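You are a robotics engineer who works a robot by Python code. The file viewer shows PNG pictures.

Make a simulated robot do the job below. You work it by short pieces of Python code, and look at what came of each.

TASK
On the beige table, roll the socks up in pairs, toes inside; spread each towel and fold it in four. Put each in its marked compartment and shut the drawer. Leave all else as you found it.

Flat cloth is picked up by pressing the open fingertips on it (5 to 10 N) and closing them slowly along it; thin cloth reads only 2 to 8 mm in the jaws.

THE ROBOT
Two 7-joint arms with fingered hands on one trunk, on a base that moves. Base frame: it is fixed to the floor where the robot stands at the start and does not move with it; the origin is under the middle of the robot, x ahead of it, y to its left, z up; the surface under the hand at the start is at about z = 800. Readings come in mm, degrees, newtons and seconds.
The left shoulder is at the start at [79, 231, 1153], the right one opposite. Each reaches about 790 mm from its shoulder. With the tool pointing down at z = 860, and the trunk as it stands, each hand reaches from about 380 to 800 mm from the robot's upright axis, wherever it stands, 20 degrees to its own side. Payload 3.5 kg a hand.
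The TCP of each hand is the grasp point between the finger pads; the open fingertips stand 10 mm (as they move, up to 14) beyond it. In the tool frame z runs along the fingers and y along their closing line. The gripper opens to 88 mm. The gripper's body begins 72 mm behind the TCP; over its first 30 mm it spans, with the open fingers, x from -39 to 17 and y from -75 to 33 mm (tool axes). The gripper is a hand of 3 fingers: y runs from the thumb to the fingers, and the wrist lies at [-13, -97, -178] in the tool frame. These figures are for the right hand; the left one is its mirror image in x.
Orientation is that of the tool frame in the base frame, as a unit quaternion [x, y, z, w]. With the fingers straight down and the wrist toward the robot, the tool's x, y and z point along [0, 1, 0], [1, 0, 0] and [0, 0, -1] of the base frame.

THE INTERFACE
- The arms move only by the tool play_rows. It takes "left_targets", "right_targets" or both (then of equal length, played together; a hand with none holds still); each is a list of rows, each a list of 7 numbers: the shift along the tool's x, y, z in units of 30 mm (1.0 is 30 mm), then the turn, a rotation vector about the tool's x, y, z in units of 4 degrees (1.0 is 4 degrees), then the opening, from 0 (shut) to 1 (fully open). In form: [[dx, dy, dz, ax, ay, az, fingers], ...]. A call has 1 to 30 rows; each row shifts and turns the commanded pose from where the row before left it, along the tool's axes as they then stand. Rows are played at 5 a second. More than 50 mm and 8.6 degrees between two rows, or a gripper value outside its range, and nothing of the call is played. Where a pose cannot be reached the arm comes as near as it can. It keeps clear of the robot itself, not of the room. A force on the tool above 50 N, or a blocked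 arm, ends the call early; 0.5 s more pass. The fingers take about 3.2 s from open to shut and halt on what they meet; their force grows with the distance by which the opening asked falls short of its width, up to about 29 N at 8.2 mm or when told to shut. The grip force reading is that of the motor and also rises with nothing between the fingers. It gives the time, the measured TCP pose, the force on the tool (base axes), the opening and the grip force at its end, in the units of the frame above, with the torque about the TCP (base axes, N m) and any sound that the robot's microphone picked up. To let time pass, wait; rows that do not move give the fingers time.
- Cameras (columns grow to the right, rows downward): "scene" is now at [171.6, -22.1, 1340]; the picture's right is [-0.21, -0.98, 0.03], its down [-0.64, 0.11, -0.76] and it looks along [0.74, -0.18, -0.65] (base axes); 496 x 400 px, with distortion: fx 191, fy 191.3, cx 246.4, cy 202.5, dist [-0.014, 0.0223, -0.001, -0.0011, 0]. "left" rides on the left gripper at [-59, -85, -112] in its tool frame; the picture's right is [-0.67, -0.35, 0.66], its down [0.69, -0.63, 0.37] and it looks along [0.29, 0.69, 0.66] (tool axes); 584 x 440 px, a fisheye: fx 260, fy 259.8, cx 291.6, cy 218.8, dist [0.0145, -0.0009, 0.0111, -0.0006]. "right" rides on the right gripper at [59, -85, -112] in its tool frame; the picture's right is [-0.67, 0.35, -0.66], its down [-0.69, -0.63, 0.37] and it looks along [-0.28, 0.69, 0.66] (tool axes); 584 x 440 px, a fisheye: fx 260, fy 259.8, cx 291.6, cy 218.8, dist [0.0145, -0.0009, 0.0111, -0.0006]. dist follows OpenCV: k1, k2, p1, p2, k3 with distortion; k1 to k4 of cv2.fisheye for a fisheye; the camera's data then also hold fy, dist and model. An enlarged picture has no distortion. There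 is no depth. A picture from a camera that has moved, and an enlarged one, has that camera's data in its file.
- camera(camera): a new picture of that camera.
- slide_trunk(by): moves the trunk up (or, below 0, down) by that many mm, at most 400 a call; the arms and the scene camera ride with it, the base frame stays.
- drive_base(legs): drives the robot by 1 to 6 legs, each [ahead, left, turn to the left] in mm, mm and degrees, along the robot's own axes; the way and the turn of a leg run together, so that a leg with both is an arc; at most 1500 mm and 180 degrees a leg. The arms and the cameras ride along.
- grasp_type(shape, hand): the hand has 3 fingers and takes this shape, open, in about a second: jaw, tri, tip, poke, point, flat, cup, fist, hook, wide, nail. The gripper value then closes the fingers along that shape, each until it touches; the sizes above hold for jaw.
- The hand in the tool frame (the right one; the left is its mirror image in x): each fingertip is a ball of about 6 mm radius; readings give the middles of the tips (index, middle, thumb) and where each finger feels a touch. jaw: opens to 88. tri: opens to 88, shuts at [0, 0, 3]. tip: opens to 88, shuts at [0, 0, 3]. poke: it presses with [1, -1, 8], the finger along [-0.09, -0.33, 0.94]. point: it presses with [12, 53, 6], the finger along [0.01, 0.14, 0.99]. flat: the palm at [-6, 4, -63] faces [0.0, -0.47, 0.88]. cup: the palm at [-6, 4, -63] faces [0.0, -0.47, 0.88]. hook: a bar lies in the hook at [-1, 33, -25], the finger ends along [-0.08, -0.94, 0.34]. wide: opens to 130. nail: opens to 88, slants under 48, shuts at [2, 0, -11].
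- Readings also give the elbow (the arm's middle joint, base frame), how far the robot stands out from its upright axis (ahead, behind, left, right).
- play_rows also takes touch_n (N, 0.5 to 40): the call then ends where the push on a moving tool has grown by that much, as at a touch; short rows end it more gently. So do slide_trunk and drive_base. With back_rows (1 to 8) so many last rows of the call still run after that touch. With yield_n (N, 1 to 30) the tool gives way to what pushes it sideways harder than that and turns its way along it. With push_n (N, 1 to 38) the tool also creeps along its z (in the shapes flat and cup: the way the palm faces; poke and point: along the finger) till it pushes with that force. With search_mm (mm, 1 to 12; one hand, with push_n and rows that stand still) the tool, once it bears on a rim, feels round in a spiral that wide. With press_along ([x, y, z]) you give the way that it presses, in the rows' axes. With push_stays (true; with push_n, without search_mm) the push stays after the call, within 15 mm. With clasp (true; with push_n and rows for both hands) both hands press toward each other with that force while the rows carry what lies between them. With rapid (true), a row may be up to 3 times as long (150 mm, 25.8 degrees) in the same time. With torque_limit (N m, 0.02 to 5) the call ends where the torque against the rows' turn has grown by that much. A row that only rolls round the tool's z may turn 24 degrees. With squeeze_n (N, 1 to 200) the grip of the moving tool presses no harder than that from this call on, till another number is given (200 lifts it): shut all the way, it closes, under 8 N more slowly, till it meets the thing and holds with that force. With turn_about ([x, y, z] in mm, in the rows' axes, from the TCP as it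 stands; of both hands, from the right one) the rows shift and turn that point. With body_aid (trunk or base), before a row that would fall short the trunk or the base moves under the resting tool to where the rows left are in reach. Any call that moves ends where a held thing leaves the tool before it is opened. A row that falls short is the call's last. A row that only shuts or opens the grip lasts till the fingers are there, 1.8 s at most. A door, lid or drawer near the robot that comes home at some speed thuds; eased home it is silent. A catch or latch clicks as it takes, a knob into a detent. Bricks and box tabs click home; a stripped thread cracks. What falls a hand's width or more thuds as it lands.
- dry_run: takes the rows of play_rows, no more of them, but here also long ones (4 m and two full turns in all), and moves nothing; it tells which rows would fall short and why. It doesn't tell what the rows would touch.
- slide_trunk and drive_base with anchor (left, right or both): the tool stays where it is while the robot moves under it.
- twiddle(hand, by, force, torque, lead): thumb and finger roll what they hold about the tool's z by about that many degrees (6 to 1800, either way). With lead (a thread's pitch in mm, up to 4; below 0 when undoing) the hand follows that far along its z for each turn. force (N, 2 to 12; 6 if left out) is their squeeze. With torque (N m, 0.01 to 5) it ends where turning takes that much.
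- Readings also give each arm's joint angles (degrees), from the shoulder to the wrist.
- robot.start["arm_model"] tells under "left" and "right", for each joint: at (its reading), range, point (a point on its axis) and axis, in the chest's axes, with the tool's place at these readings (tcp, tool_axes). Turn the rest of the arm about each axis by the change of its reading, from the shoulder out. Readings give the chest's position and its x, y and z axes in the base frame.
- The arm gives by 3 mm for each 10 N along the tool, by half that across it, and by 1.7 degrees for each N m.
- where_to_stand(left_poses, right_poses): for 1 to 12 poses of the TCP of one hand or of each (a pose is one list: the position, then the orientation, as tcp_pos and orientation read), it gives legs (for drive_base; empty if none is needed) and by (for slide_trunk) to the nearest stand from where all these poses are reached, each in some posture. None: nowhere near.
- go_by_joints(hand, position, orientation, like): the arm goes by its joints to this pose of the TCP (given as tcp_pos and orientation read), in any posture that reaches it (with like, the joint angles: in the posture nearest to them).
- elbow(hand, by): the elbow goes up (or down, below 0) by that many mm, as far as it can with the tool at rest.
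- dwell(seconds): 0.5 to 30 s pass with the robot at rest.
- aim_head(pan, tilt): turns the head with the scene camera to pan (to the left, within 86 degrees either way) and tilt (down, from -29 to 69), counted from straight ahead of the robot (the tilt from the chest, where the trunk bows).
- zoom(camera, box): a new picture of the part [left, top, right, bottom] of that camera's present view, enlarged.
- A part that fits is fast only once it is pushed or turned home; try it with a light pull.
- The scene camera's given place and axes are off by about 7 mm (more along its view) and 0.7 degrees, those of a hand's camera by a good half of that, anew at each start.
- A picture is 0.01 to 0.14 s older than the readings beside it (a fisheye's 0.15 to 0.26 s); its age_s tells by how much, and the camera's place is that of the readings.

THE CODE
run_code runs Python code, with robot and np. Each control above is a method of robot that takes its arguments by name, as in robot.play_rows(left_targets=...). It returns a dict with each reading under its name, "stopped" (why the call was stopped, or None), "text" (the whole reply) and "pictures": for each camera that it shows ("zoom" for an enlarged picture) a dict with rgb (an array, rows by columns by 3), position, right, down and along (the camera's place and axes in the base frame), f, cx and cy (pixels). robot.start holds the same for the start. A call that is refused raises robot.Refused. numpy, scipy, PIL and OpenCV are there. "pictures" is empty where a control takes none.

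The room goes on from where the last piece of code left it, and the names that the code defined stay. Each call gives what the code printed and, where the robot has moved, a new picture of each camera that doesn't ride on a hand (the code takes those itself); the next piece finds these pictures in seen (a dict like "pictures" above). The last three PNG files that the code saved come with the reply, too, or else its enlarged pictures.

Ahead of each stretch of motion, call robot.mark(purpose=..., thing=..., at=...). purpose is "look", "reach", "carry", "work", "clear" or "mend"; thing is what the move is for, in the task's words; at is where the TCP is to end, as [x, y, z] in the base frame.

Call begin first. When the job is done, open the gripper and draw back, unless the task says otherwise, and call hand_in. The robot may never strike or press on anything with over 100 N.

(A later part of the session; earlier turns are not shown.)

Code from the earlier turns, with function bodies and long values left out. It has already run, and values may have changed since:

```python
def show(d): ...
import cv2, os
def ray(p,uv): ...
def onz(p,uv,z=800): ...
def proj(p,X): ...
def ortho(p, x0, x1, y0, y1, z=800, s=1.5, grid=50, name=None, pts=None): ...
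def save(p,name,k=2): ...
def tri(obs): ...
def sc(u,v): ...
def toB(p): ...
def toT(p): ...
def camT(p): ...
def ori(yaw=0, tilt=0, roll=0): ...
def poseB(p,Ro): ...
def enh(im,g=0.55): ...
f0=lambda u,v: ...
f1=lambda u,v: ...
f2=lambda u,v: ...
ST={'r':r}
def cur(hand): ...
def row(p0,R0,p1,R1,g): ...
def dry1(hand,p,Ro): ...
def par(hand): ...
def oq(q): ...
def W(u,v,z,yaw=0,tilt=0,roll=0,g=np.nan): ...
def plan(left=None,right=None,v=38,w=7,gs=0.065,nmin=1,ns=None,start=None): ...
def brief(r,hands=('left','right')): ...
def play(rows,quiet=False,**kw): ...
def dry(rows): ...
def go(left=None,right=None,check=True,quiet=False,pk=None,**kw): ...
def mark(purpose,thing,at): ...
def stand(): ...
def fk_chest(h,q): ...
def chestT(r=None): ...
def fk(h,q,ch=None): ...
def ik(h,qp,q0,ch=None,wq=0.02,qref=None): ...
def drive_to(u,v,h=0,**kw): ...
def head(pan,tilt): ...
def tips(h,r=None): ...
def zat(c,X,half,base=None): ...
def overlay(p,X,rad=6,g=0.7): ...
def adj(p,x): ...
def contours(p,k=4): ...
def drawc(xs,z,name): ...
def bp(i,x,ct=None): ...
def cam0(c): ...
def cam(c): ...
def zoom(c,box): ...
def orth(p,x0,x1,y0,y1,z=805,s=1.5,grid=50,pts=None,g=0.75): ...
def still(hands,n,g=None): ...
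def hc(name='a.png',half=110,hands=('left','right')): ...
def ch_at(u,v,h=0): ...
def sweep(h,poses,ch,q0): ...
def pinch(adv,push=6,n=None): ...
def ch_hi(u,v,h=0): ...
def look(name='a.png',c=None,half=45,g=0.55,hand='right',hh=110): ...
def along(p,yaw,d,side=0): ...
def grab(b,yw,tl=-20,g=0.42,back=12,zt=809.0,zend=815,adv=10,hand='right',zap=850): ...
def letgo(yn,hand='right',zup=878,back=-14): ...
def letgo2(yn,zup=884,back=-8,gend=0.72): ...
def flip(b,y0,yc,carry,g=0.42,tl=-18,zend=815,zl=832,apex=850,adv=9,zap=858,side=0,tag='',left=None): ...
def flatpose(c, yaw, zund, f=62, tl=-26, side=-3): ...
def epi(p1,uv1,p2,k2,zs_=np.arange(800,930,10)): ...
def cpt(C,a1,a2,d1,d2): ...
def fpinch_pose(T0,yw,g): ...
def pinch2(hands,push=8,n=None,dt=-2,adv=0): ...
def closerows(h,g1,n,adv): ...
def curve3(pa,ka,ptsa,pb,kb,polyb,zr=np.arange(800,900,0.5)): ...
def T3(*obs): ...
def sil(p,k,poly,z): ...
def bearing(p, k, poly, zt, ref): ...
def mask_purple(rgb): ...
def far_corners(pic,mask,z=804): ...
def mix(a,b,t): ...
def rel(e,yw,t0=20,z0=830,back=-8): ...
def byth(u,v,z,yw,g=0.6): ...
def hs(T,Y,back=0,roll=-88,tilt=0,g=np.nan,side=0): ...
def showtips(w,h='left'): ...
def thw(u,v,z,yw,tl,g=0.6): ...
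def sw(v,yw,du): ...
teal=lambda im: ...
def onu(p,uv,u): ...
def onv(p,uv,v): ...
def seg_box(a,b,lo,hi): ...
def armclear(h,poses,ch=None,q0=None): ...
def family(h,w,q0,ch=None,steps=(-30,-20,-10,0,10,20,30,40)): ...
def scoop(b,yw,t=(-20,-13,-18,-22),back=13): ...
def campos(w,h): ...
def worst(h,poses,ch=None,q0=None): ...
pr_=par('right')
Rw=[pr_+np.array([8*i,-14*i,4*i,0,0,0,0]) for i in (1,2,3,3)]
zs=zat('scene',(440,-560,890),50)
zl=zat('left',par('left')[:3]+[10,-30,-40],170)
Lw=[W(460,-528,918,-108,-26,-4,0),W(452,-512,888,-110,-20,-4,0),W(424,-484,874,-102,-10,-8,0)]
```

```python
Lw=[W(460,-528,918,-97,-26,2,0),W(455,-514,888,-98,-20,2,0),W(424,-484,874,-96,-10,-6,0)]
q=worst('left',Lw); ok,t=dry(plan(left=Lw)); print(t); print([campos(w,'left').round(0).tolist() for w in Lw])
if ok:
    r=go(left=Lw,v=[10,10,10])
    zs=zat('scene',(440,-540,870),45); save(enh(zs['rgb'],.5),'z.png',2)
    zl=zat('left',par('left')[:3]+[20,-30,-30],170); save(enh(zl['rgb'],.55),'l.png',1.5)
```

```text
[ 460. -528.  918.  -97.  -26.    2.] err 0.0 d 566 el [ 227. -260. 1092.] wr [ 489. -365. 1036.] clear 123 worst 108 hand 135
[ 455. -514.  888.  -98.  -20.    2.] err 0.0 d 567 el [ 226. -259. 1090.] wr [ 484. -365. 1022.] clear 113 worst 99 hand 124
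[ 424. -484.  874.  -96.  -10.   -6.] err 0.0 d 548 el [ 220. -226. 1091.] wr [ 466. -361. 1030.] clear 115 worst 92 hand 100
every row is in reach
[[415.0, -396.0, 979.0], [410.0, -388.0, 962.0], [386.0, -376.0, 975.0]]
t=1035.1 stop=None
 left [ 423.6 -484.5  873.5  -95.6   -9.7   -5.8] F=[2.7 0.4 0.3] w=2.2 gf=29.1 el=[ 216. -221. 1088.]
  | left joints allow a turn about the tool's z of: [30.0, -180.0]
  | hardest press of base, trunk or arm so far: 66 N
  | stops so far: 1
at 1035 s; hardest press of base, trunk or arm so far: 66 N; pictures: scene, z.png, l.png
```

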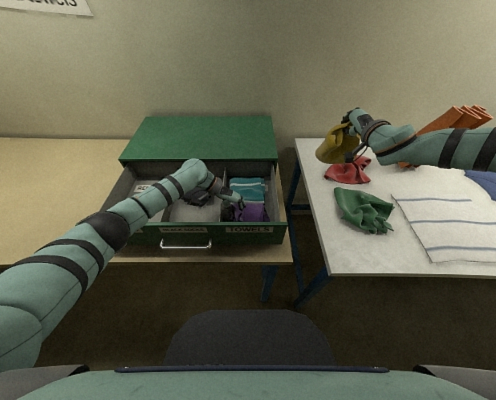

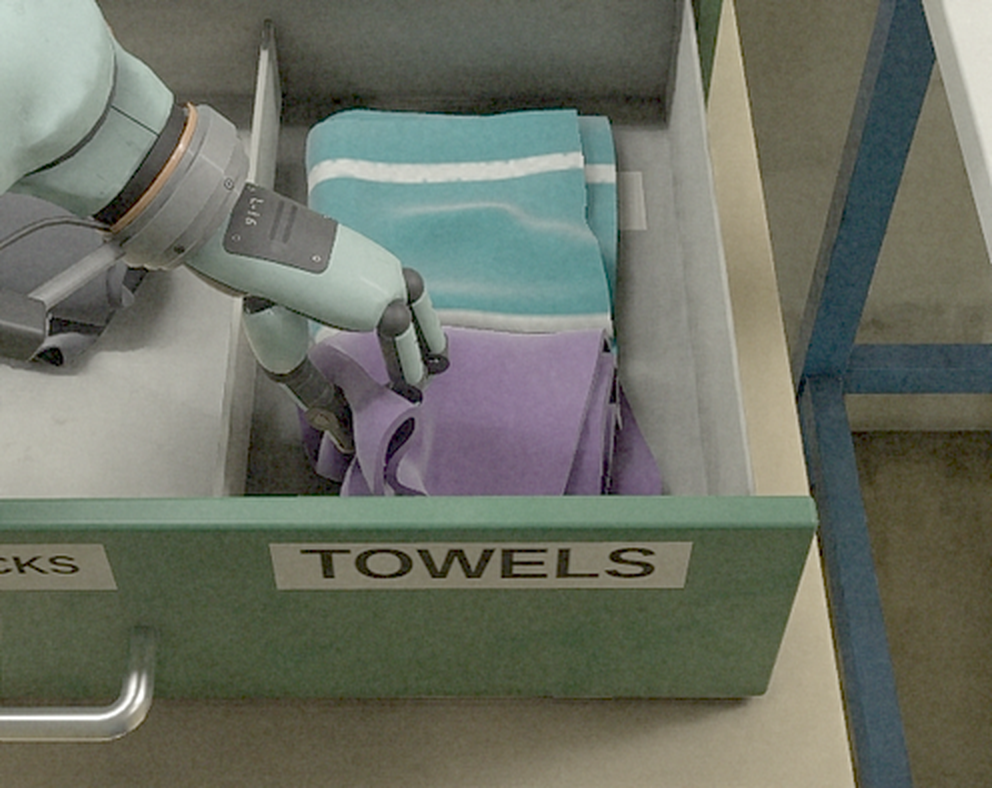

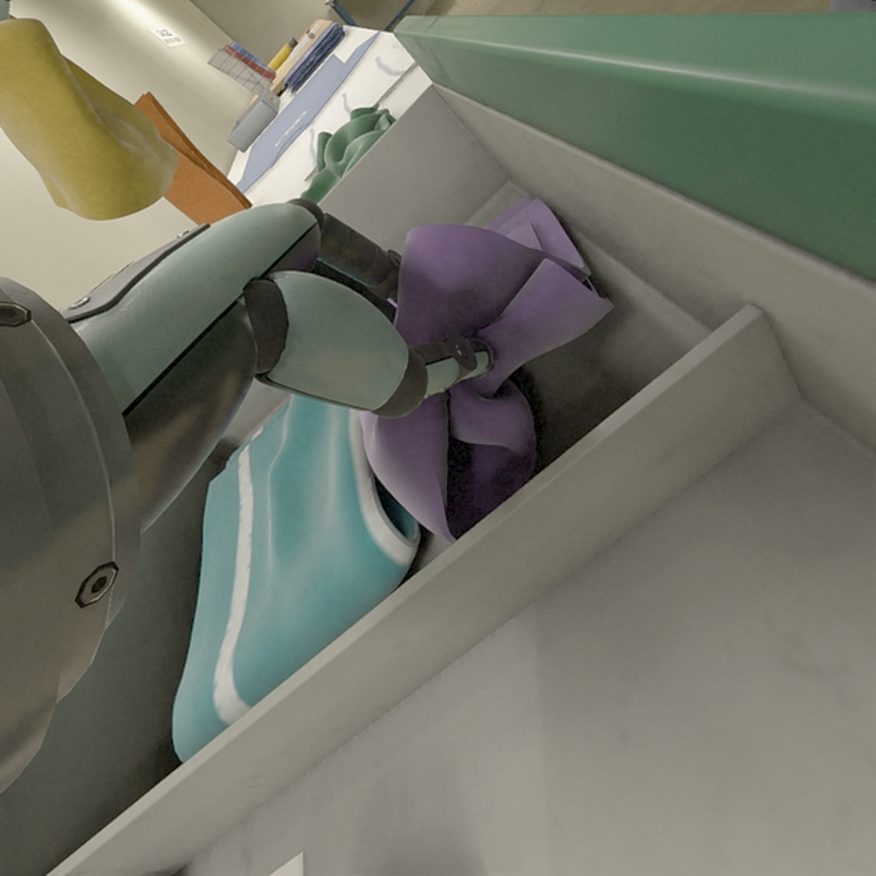

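```python
Lw=[W(414,-490,860,-95,-6,-10,0),W(414,-490,862,-95,-6,-10,0.2),W(414,-490,872,-94,-8,-10,0.5),W(418,-482,915,-92,-12,-10,0.62),W(440,-440,1000,-70,-16,-6,0.65)]
q=worst('left',Lw[:3]); ok,t=dry(plan(left=Lw)); print(t); print([campos(w,'left').round(0).tolist() for w in Lw])
mark('clear','purple towel',Lw[-1])
r=go(left=Lw,v=[7,7,8,14,24],gs=0.08)
zs=zat('scene',(460,-540,860),42); save(enh(zs['rgb'],.5),'z.png',2)
zl=zat('left',(440,-530,840),130); save(enh(zl['rgb'],.55),'l.png',1.5)
```

```text
[ 414. -490.  860.  -95.   -6.  -10.] err 0.0 d 553 el [ 223. -240. 1090.] wr [ 465. -379. 1022.] clear 110 worst 88 hand 94
[ 414. -490.  862.  -95.   -6.  -10.] err 0.0 d 552 el [ 223. -239. 1090.] wr [ 465. -379. 1024.] clear 111 worst 90 hand 94
[ 414. -490.  872.  -94.   -8.  -10.] err 0.0 d 546 el [ 221. -230. 1090.] wr [ 463. -372. 1030.] clear 114 worst 92 hand 94
every row is in reach
[[382.0, -391.0, 971.0], [382.0, -391.0, 973.0], [380.0, -388.0, 980.0], [380.0, -374.0, 1016.0], [355.0, -351.0, 1090.0]]
t=1039.9 stop=None
 left [ 440.4 -439.6  999.2  -70.2  -16.2   -6.3] F=[-1.3  2.1  2.5] w=56.3 gf=0.2 el=[ 189. -119. 1129.]
  | left joints allow a turn about the tool's z of: [220.0, -130.0]
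  | hardest press of base, trunk or arm so far: 66 N
  | stops so far: 1
at 1040 s; hardest press of base, trunk or arm so far: 66 N; pictures: scene, z.png, l.png
```

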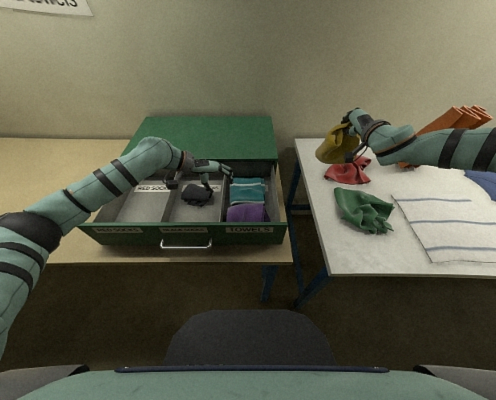

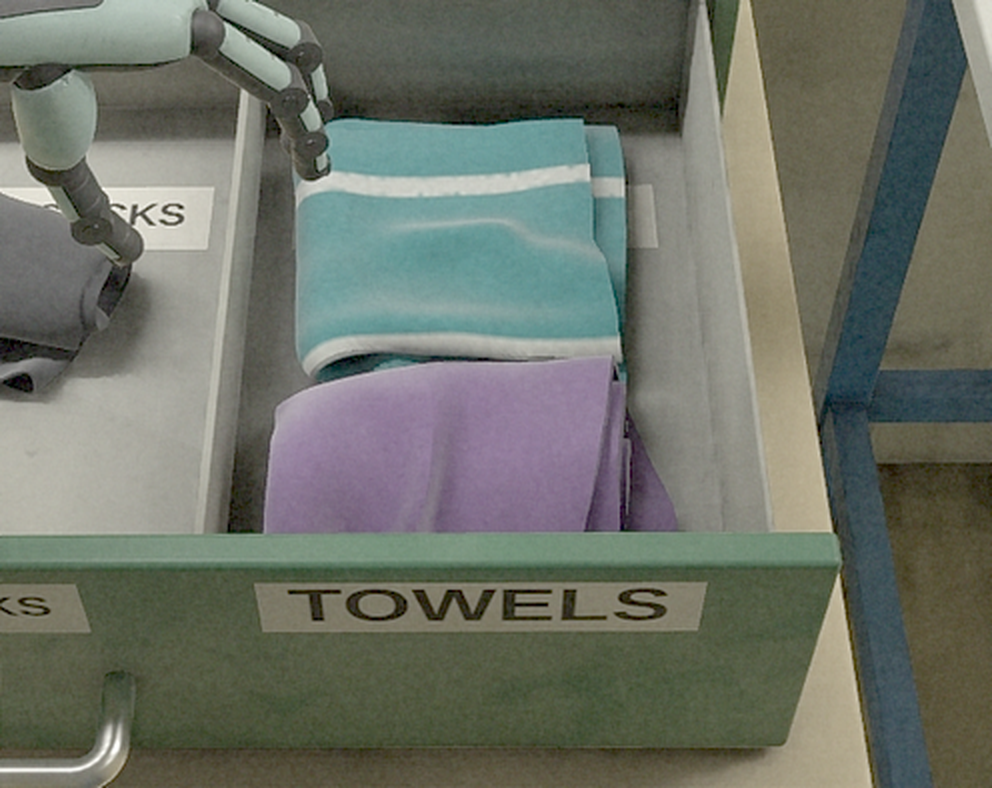

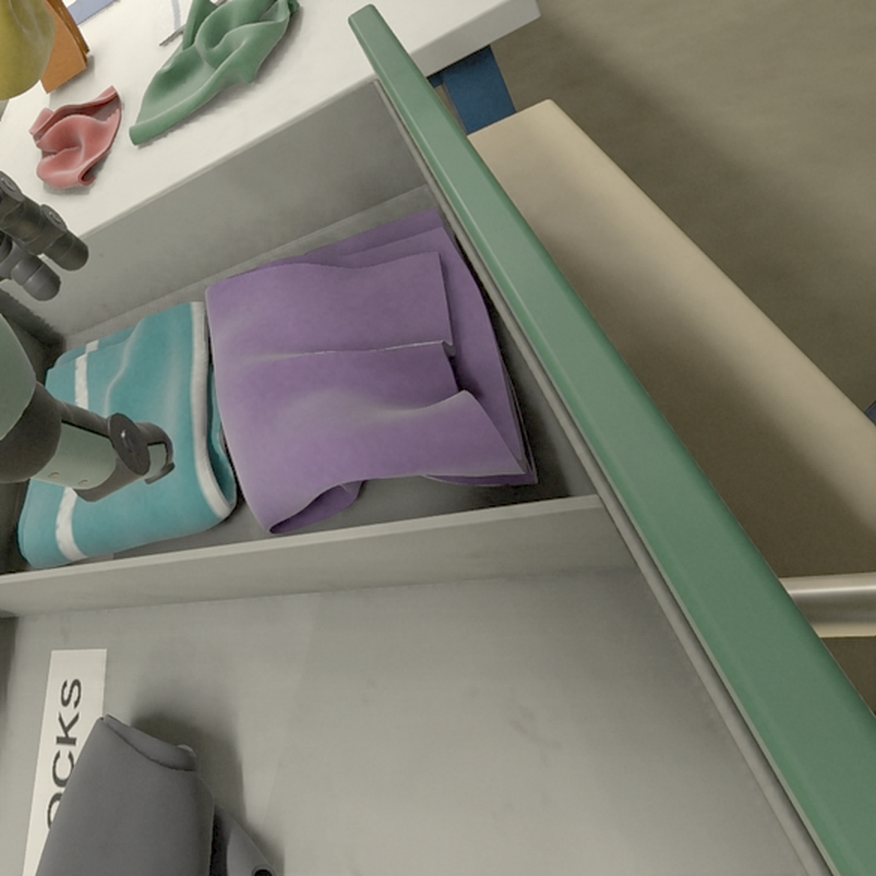

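```python
p=cam('scene'); save(enh(p['rgb'],0.7),'a.png',2.4)
z=zat('scene',[520,-600,900],85); save(enh(z['rgb'],0.7),'b.png',2.5)
l=cam('left'); r_=cam('right'); save(np.hstack([enh(l['rgb'],.75),enh(r_['rgb'],.75)]),'c.png',1.2)
brief(ST['r']); print(stand())
```

```text
t=1039.9 stop=None
 left [ 440.4 -439.6  999.2  -70.2  -16.2   -6.3] F=[-1.3  2.1  2.5] w=56.3 gf=0.2 el=[ 189. -119. 1129.]
 right [ 569.8 -832.2 1117.8    5.7  -42.1  -12.3] F=[ 2.1 -0.8 -1.2] w=5.3 gf=28.9 el=[ 155. -998. 1296.]
  | left joints allow a turn about the tool's z of: [220.0, -130.0]
  | hardest press of base, trunk or arm so far: 66 N
  | stops so far: 1
[ -74.9 -525.6   -0.2]
at 1040 s; hardest press of base, trunk or arm so far: 66 N; pictures: a.png, b.png, c.png
```

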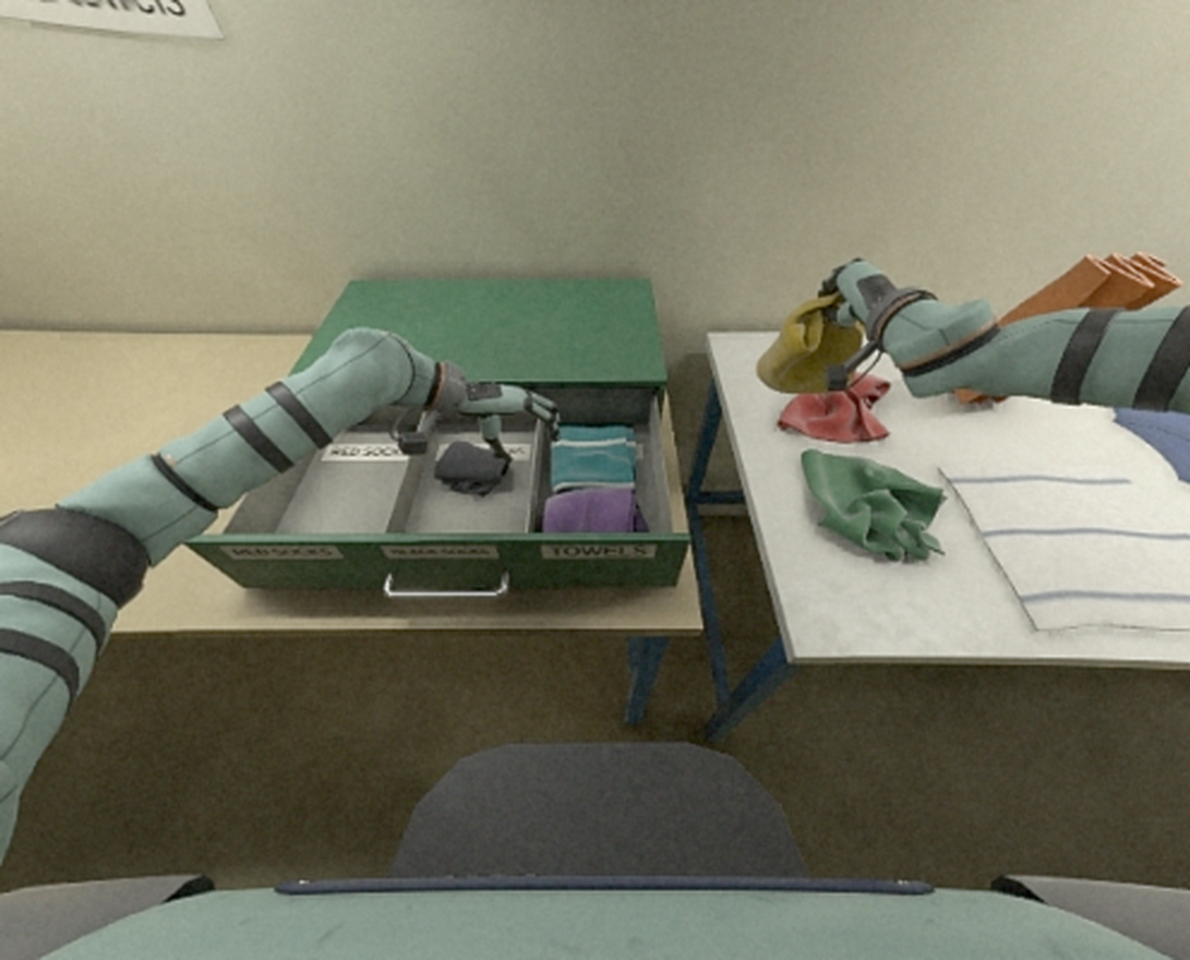

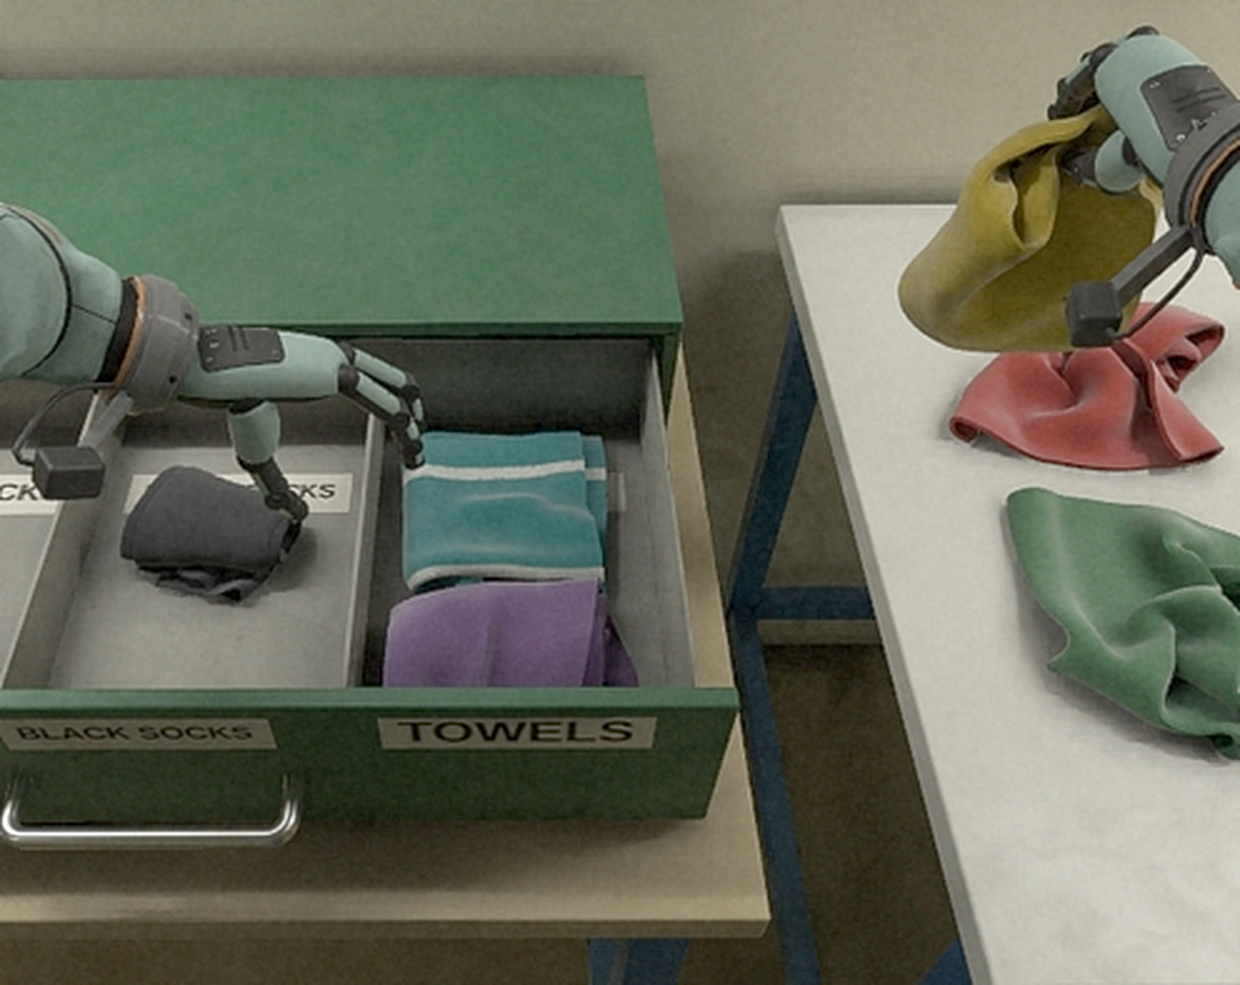

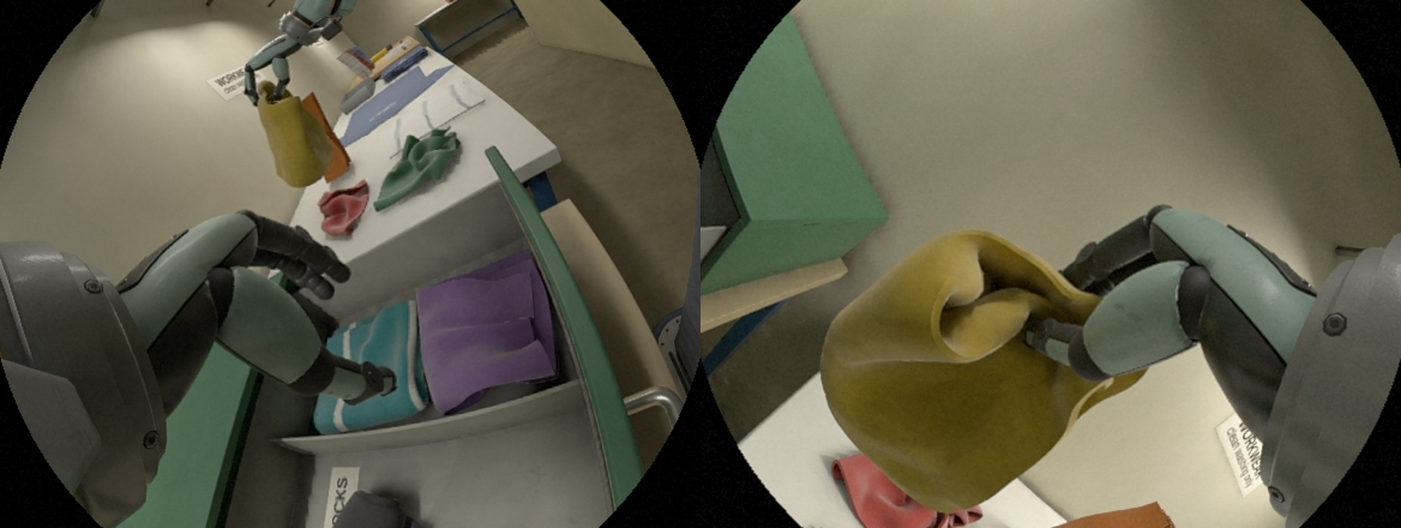

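```python
zl=zat('left',[440,-540,845],85); save(enh(zl['rgb'],.7),'a.png',1.8)
zy=zat('left',[560,-835,1060],60); 
zs=zat('scene',[550,-840,1060],40)
save(np.hstack([cv2.resize(enh(zy['rgb'],.7),(700,700)),cv2.resize(enh(zs['rgb'],.7),(700,700))]),'b.png',1)
zr=zat('right',[540,-830,1070],150); save(enh(zr['rgb'],.7),'c.png',1.6)
print(zl['rgb'].shape,zy['rgb'].shape,zs['rgb'].shape,zr['rgb'].shape)
```

```text
(584, 584, 3) (584, 584, 3) (394, 496, 3) (584, 584, 3)
at 1040 s; hardest press of base, trunk or arm so far: 66 N; pictures: a.png, b.png, c.png
```

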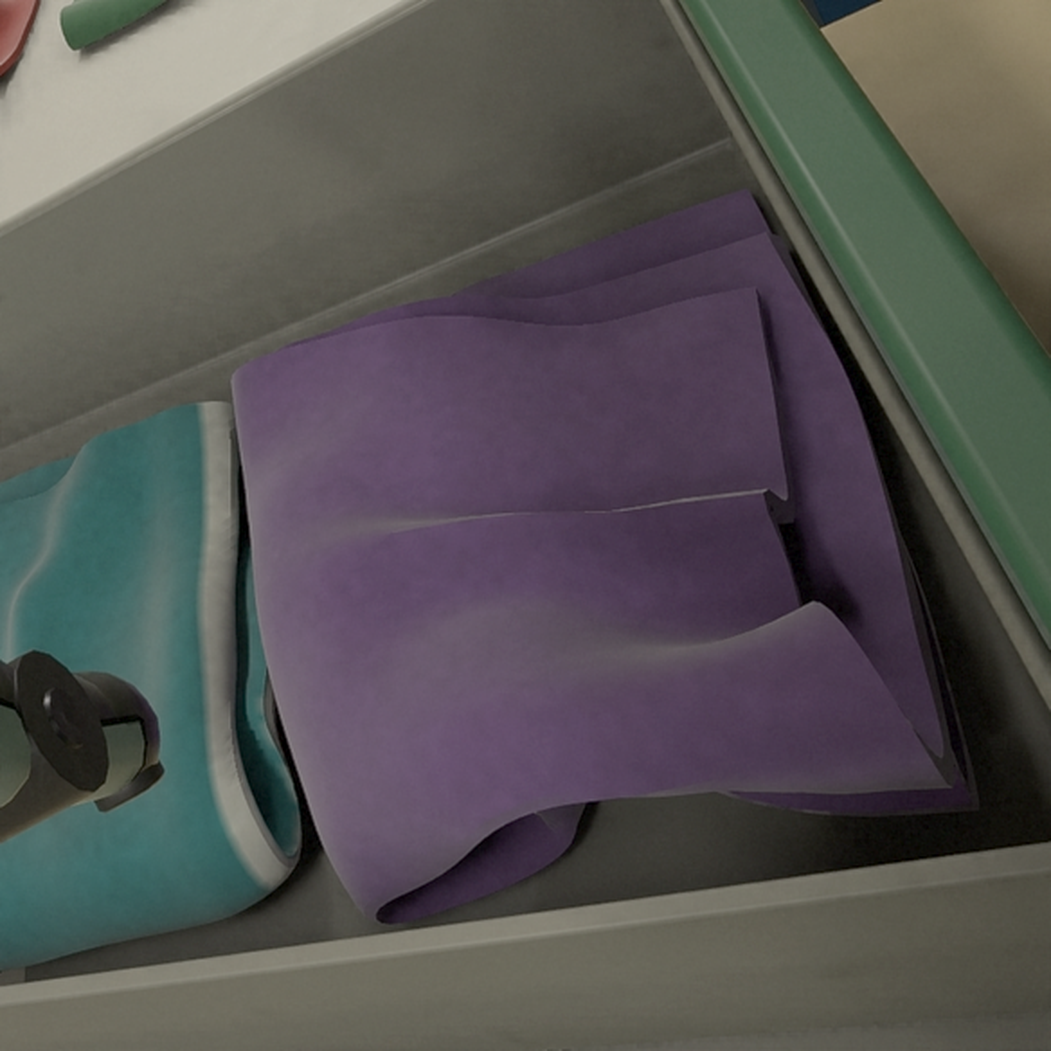

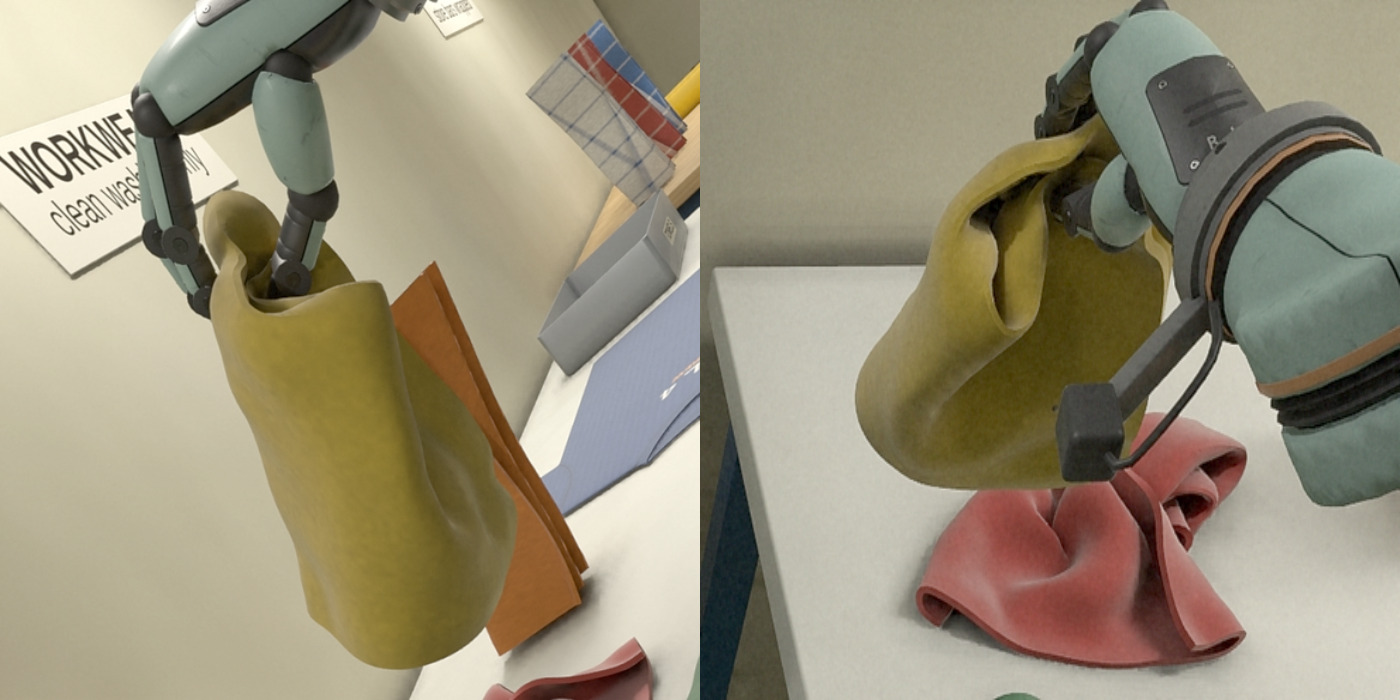

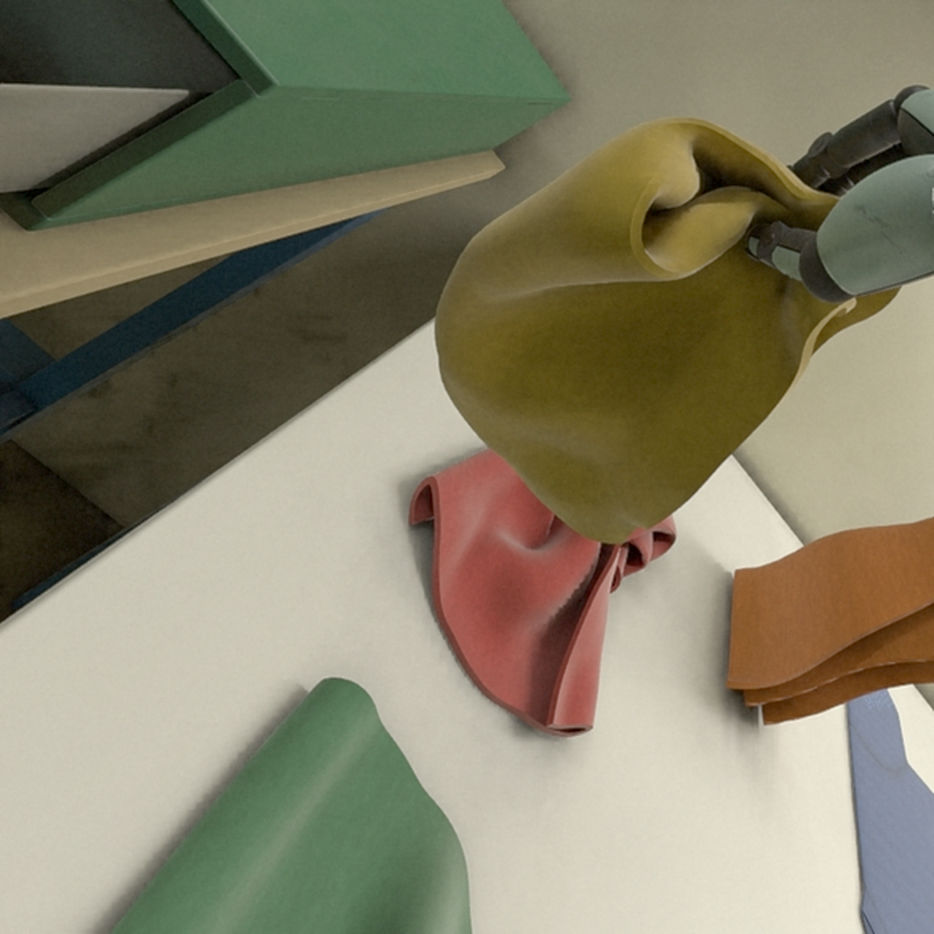

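```python
pts={'spineR':(232,375),'spineL':(378,915),'tubeEndTop':(950,787),'tubeEndLow':(975,807),'c1':(757,290),'c2':(768,233),'c3':(748,192),'pleat':(768,492),'hump':(815,602),'kink':(590,805),'kink2':(725,795)}
for k,v in pts.items():
    print(k,[onz(zl,np.array([v])/1.8,zz)[0].round(0) for zz in (825,840,855)])
zs=zat('scene',[500,-530,845],40); save(enh(zs['rgb'],.7),'a.png',2.4)
print(zl['position'])
```

```text
spineR [array([ 504., -614.,  825.]), array([ 495., -599.,  840.]), array([ 487., -585.,  855.])]
spineL [array([ 477., -448.,  825.]), array([ 469., -442.,  840.]), array([ 462., -436.,  855.])]
tubeEndTop [array([ 367., -454.,  825.]), array([ 366., -448.,  840.]), array([ 365., -442.,  855.])]
tubeEndLow [array([ 365., -451.,  825.]), array([ 364., -445.,  840.]), array([ 364., -439.,  855.])]
c1 [array([ 360., -573.,  825.]), array([ 359., -560.,  840.]), array([ 358., -548.,  855.])]
c2 [array([ 352., -589.,  825.]), array([ 352., -575.,  840.]), array([ 352., -562.,  855.])]
c3 [array([ 351., -604.,  825.]), array([ 351., -589.,  840.]), array([ 351., -575.,  855.])]
pleat [array([ 375., -520.,  825.]), array([ 373., -510.,  840.]), array([ 372., -500.,  855.])]
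hump [array([ 375., -493.,  825.]), array([ 374., -485.,  840.]), array([ 372., -477.,  855.])]
kink [array([ 428., -462.,  825.]), array([ 423., -456.,  840.]), array([ 419., -449.,  855.])]
kink2 [array([ 403., -460.,  825.]), array([ 400., -453.,  840.]), array([ 397., -447.,  855.])]
[ 350.1 -345.8 1094.4]
at 1040 s; hardest press of base, trunk or arm so far: 66 N; pictures: a.png
```

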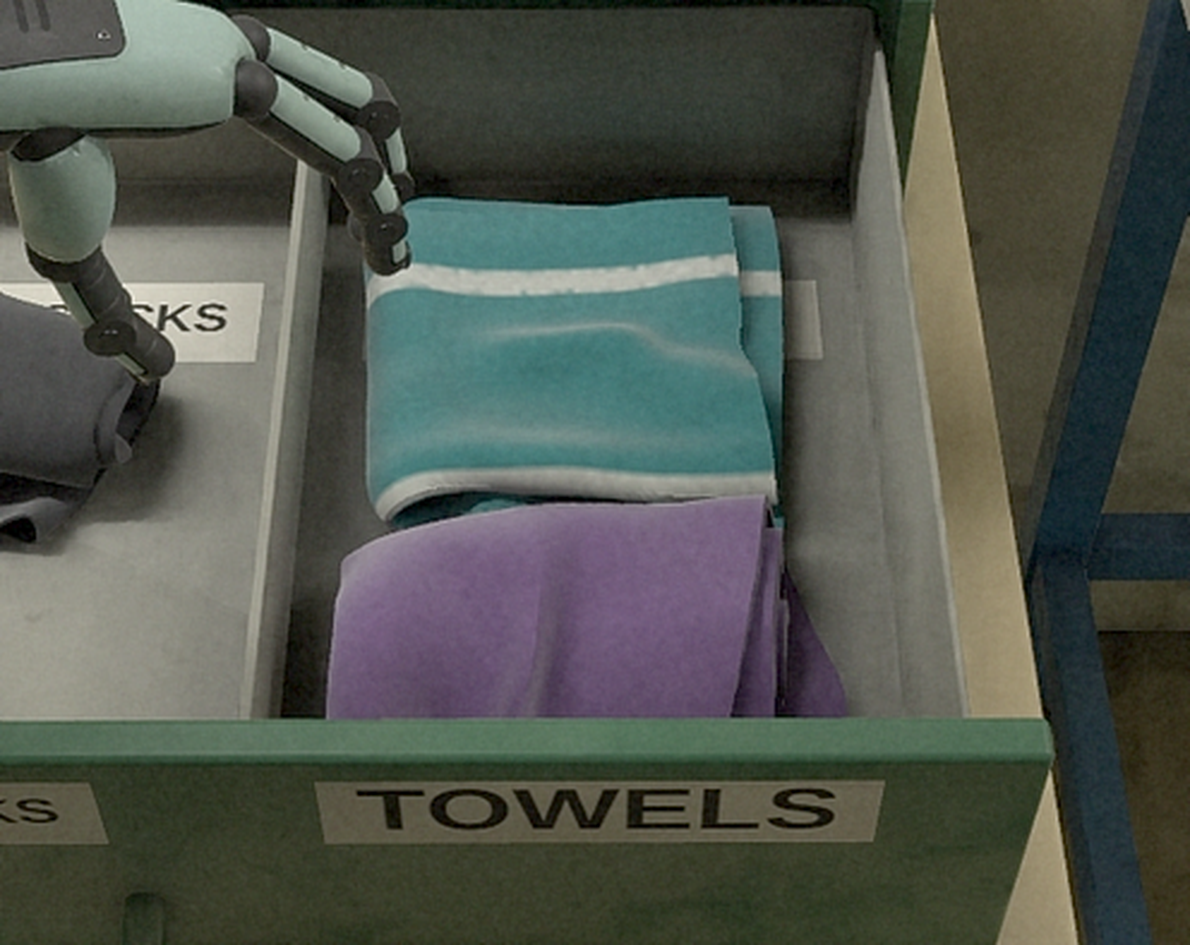

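```python
for k,v,zz in [('top far',(765,497),842),('top near',(730,717),836),('2 far',(780,530),836),('2 near',(775,717),832),('3 far',(785,600),828),('3 near',(782,717),828),('4 far',(785,565),824),('4 near',(848,717),824),('wall foot',(905,717),822),('spineL',(343,568),845),('left near',(328,717),845)]:
    print(k,onz(zs,np.array([v])/2.4,zz)[0].round(0))
print(tri([(zs,np.array([[765,497]])/2.4),(zl,np.array([[232,375]])/1.8)]))
print(tri([(zs,np.array([[343,568]])/2.4),(zl,np.array([[378,915]])/1.8)]))
print(tri([(zs,np.array([[775,478]])/2.4),(zl,np.array([[200,403]])/1.8)]))
z2=zat('left',[375,-580,832],35); save(enh(z2['rgb'],.6),'a.png',1.8)
z3=zat('left',[410,-460,835],45); save(enh(z3['rgb'],.55),'b.png',1.8)
```

```text
top far [ 496. -587.  842.]
top near [ 412. -572.  836.]
2 far [ 487. -592.  836.]
2 near [ 415. -587.  832.]
3 far [ 464. -593.  828.]
3 near [ 417. -589.  828.]
4 far [ 481. -595.  824.]
4 near [ 420. -611.  824.]
wall foot [ 421. -630.  822.]
spineL [ 465. -446.  845.]
left near [ 407. -445.  845.]
(array([ 487.5, -586.2,  853.3]), [0.00041040546850765376, 0.00041040546848207044])
(array([ 473.2, -444.8,  833.3]), [0.599261502751004, 0.5992615027511062])
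(array([ 505.2, -591.4,  842. ]), [0.36726241211507665, 0.3672624121152616])
at 1040 s; hardest press of base, trunk or arm so far: 66 N; pictures: a.png, b.png
```

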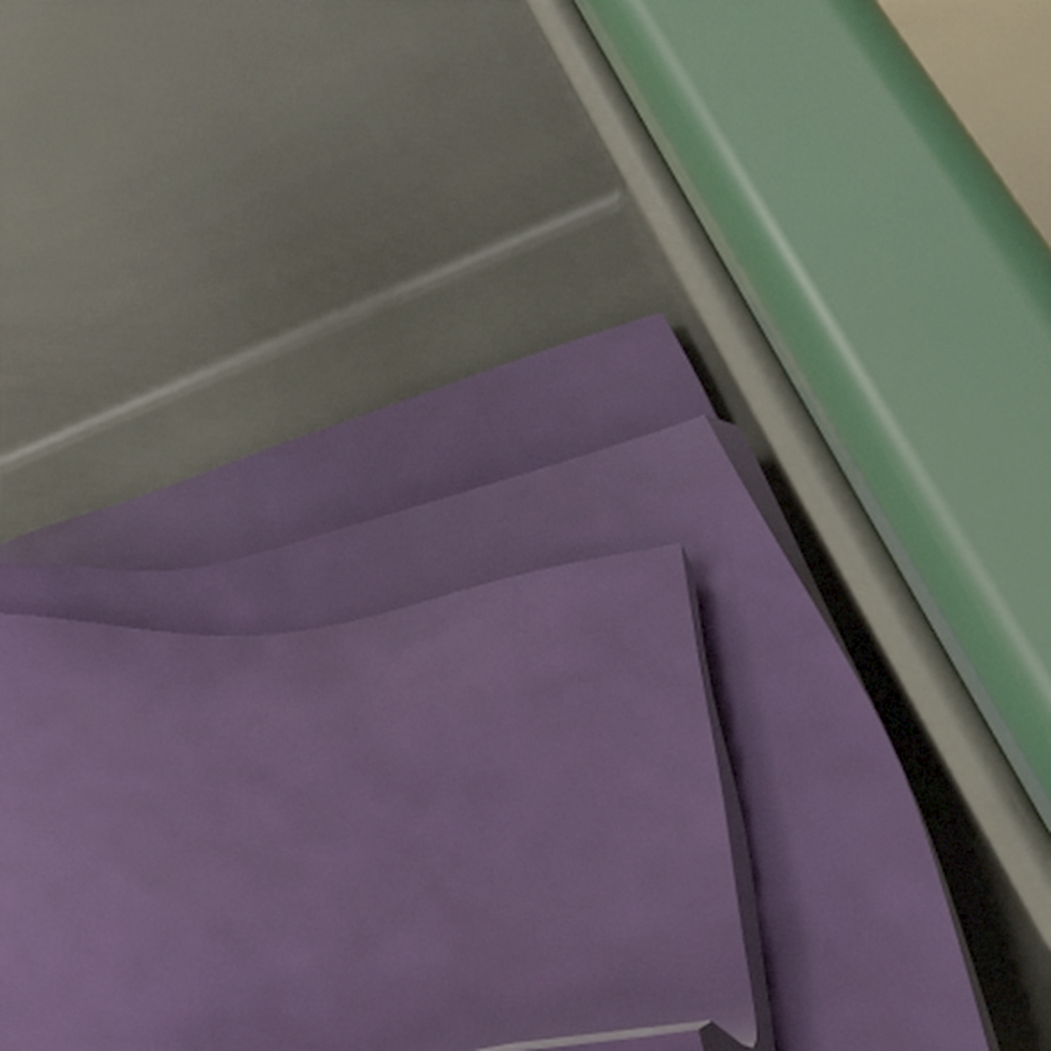

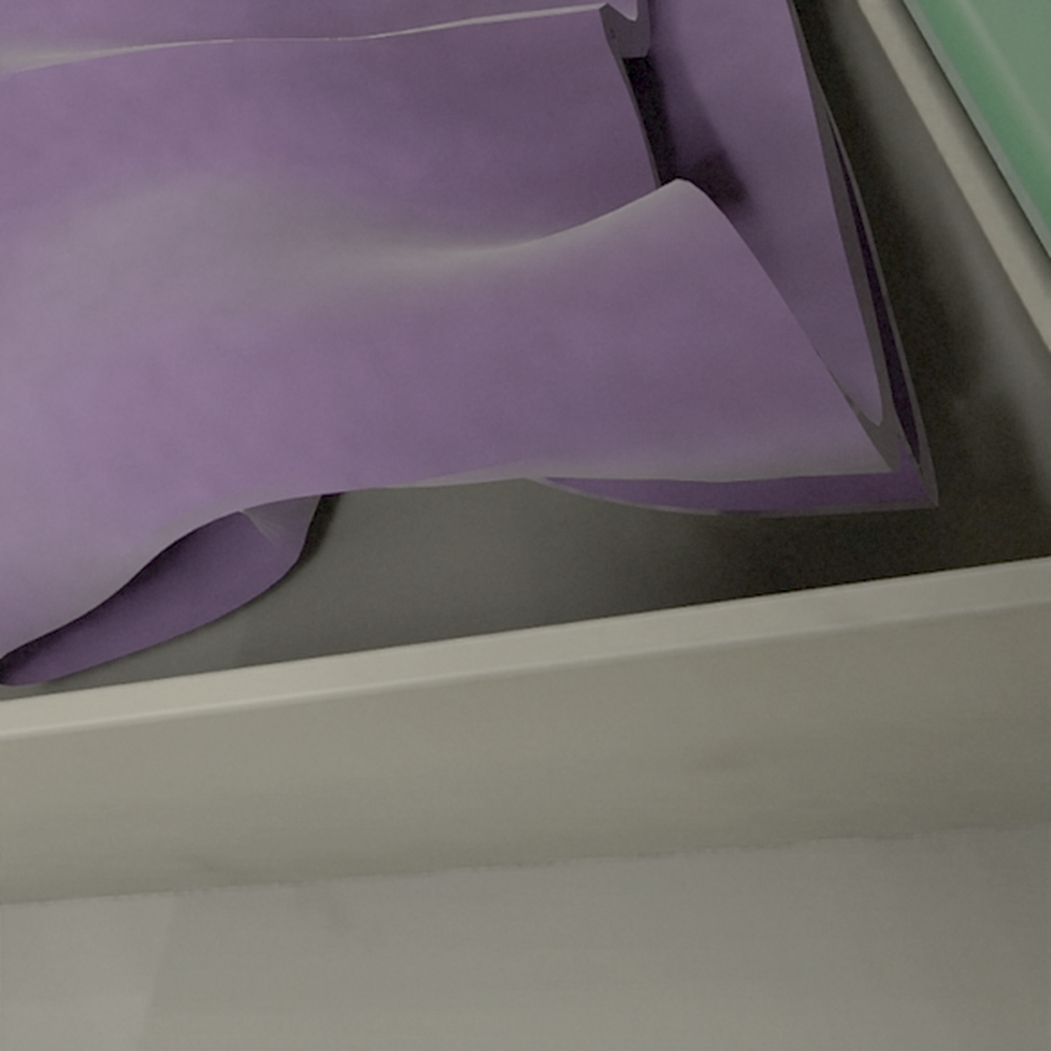

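```python
def ymask(p):
    hsv=cv2.cvtColor(cv2.GaussianBlur(p['rgb'],(5,5),0),cv2.COLOR_RGB2HSV)
    return ((hsv[...,0]>=19)&(hsv[...,0]<=34)&(hsv[...,1]>135)).astype(np.uint8)
zy=zat('left',[560,-835,1060],60); zs2=zat('scene',[550,-840,1060],40); zr=zat('right',[540,-830,1070],170)
ms=[ymask(p) for p in (zy,zs2,zr)]
save(np.hstack([cv2.resize(np.where(m[...,None]>0,enh(p['rgb'],.6),enh(p['rgb'],.6)//3),(500,500)) for m,p in zip(ms,(zy,zs2,zr))]),'a.png',1)
T0=par('right')[:3]
g=np.mgrid[-130:80:4,-110:120:4,-180:50:4].reshape(3,-1).T.astype(float)
keep=np.ones(len(g),bool)
for i,(m,p) in enumerate(zip(ms,(zy,zs2,zr))):
    dark=(cv2.cvtColor(p['rgb'],cv2.COLOR_RGB2HSV)[...,2]<45)
    mm=cv2.dilate(m,np.ones((5,5),np.uint8))
    uv=proj(p,g+T0).round().astype(int); H_,W_=m.shape
    ok=(uv[:,0]>=0)&(uv[:,0]<W_)&(uv[:,1]>=0)&(uv[:,1]<H_)
    k=np.zeros(len(g),bool); k[ok]=mm[uv[ok,1],uv[ok,0]]>0
    keep&=k
V=g[keep]
for zz in range(-160,40,16):
    s=V[np.abs(V[:,2]-zz)<=2]
    if len(s): print(zz,'u',s[:,0].min(),s[:,0].max(),'v',s[:,1].min(),s[:,1].max(),len(s))
```

```text
-160 u 26.0 78.0 v -110.0 -6.0 214
-144 u 6.0 78.0 v -110.0 26.0 424
-128 u -10.0 78.0 v -110.0 34.0 570
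-112 u -22.0 78.0 v -110.0 46.0 667
-96 u -38.0 78.0 v -110.0 54.0 757
-80 u -50.0 78.0 v -110.0 54.0 800
-64 u -54.0 78.0 v -98.0 58.0 781
-48 u -58.0 78.0 v -82.0 58.0 644
-32 u -58.0 70.0 v -66.0 58.0 518
-16 u -58.0 62.0 v -50.0 58.0 405
0 u -38.0 26.0 v -30.0 54.0 138
16 u -42.0 22.0 v -14.0 34.0 88
32 u -22.0 -14.0 v 6.0 14.0 5
at 1040 s; hardest press of base, trunk or arm so far: 66 N; pictures: a.png
```

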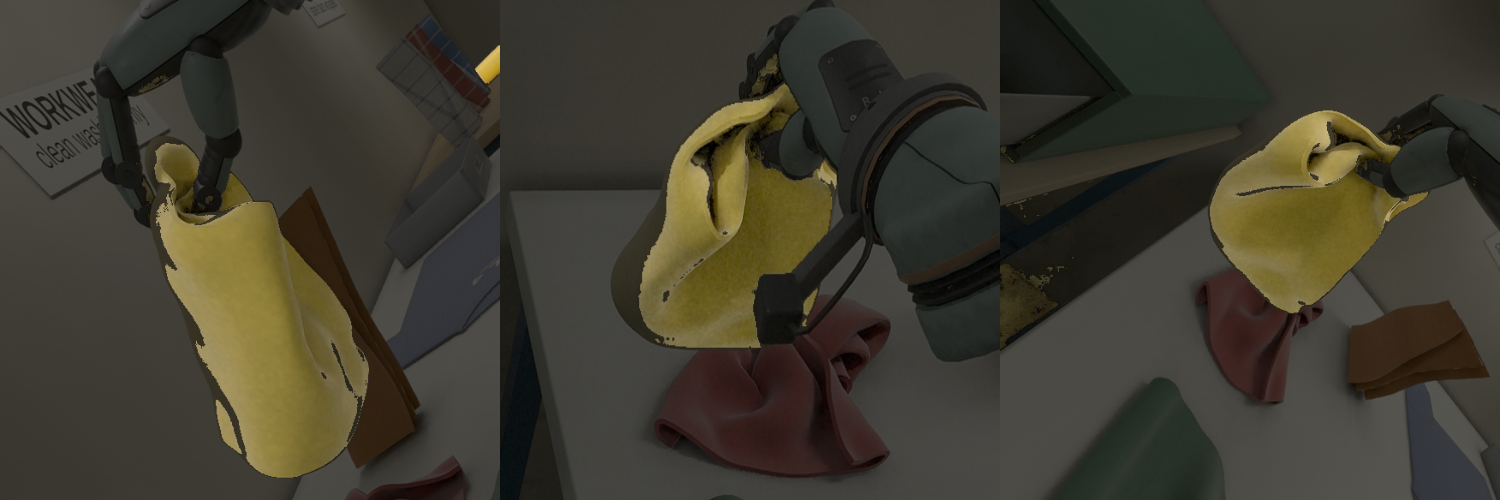

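```python
def grid(p,g=.6,step=50):
    im=enh(p['rgb'],g).copy()
    for x in range(0,im.shape[1],step):
        cv2.line(im,(x,0),(x,6),(255,0,0),1); cv2.putText(im,str(x),(x+1,16),0,0.35,(255,0,0),1)
    for y in range(0,im.shape[0],step):
        cv2.line(im,(0,y),(6,y),(255,0,0),1); cv2.putText(im,str(y),(8,y+4),0,0.35,(255,0,0),1)
    return im
ims=[grid(p) for p in (zy,zs2,zr)]
cols=[(255,0,0),(0,255,0),(0,0,255),(255,0,255),(0,255,255),(255,255,255)]
feat=[(385,285),(370,667),(310,615),(515,540),(435,505),(235,193)]
for f,c in zip(feat,cols):
    uv=np.array([f])*584/700; cv2.circle(ims[0],tuple(uv[0].astype(int)),4,c,1)
    d=ray(zy,uv)[0]; P=np.array(zy['position'])+np.outer(np.arange(400,680,20),d)
    for im,p in zip(ims[1:],(zs2,zr)):
        q=proj(p,P).astype(np.int32)
        for j,x in enumerate(q): cv2.circle(im,tuple(x),2 if j%5 else 4,c,-1)
save(ims[0],'a.png',1.6); save(ims[1],'b.png',2); save(ims[2],'c.png',1.6)
print(np.linalg.norm(T0-zy['position']), zy['position'],zs2['position'],zr['position'])
```

```text
534.1909074926983 [ 350.1 -345.8 1094.4] [  20.7 -522.1 1442.2] [ 428.1 -781.9 1132.5]
at 1040 s; hardest press of base, trunk or arm so far: 66 N; pictures: a.png, b.png, c.png
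```

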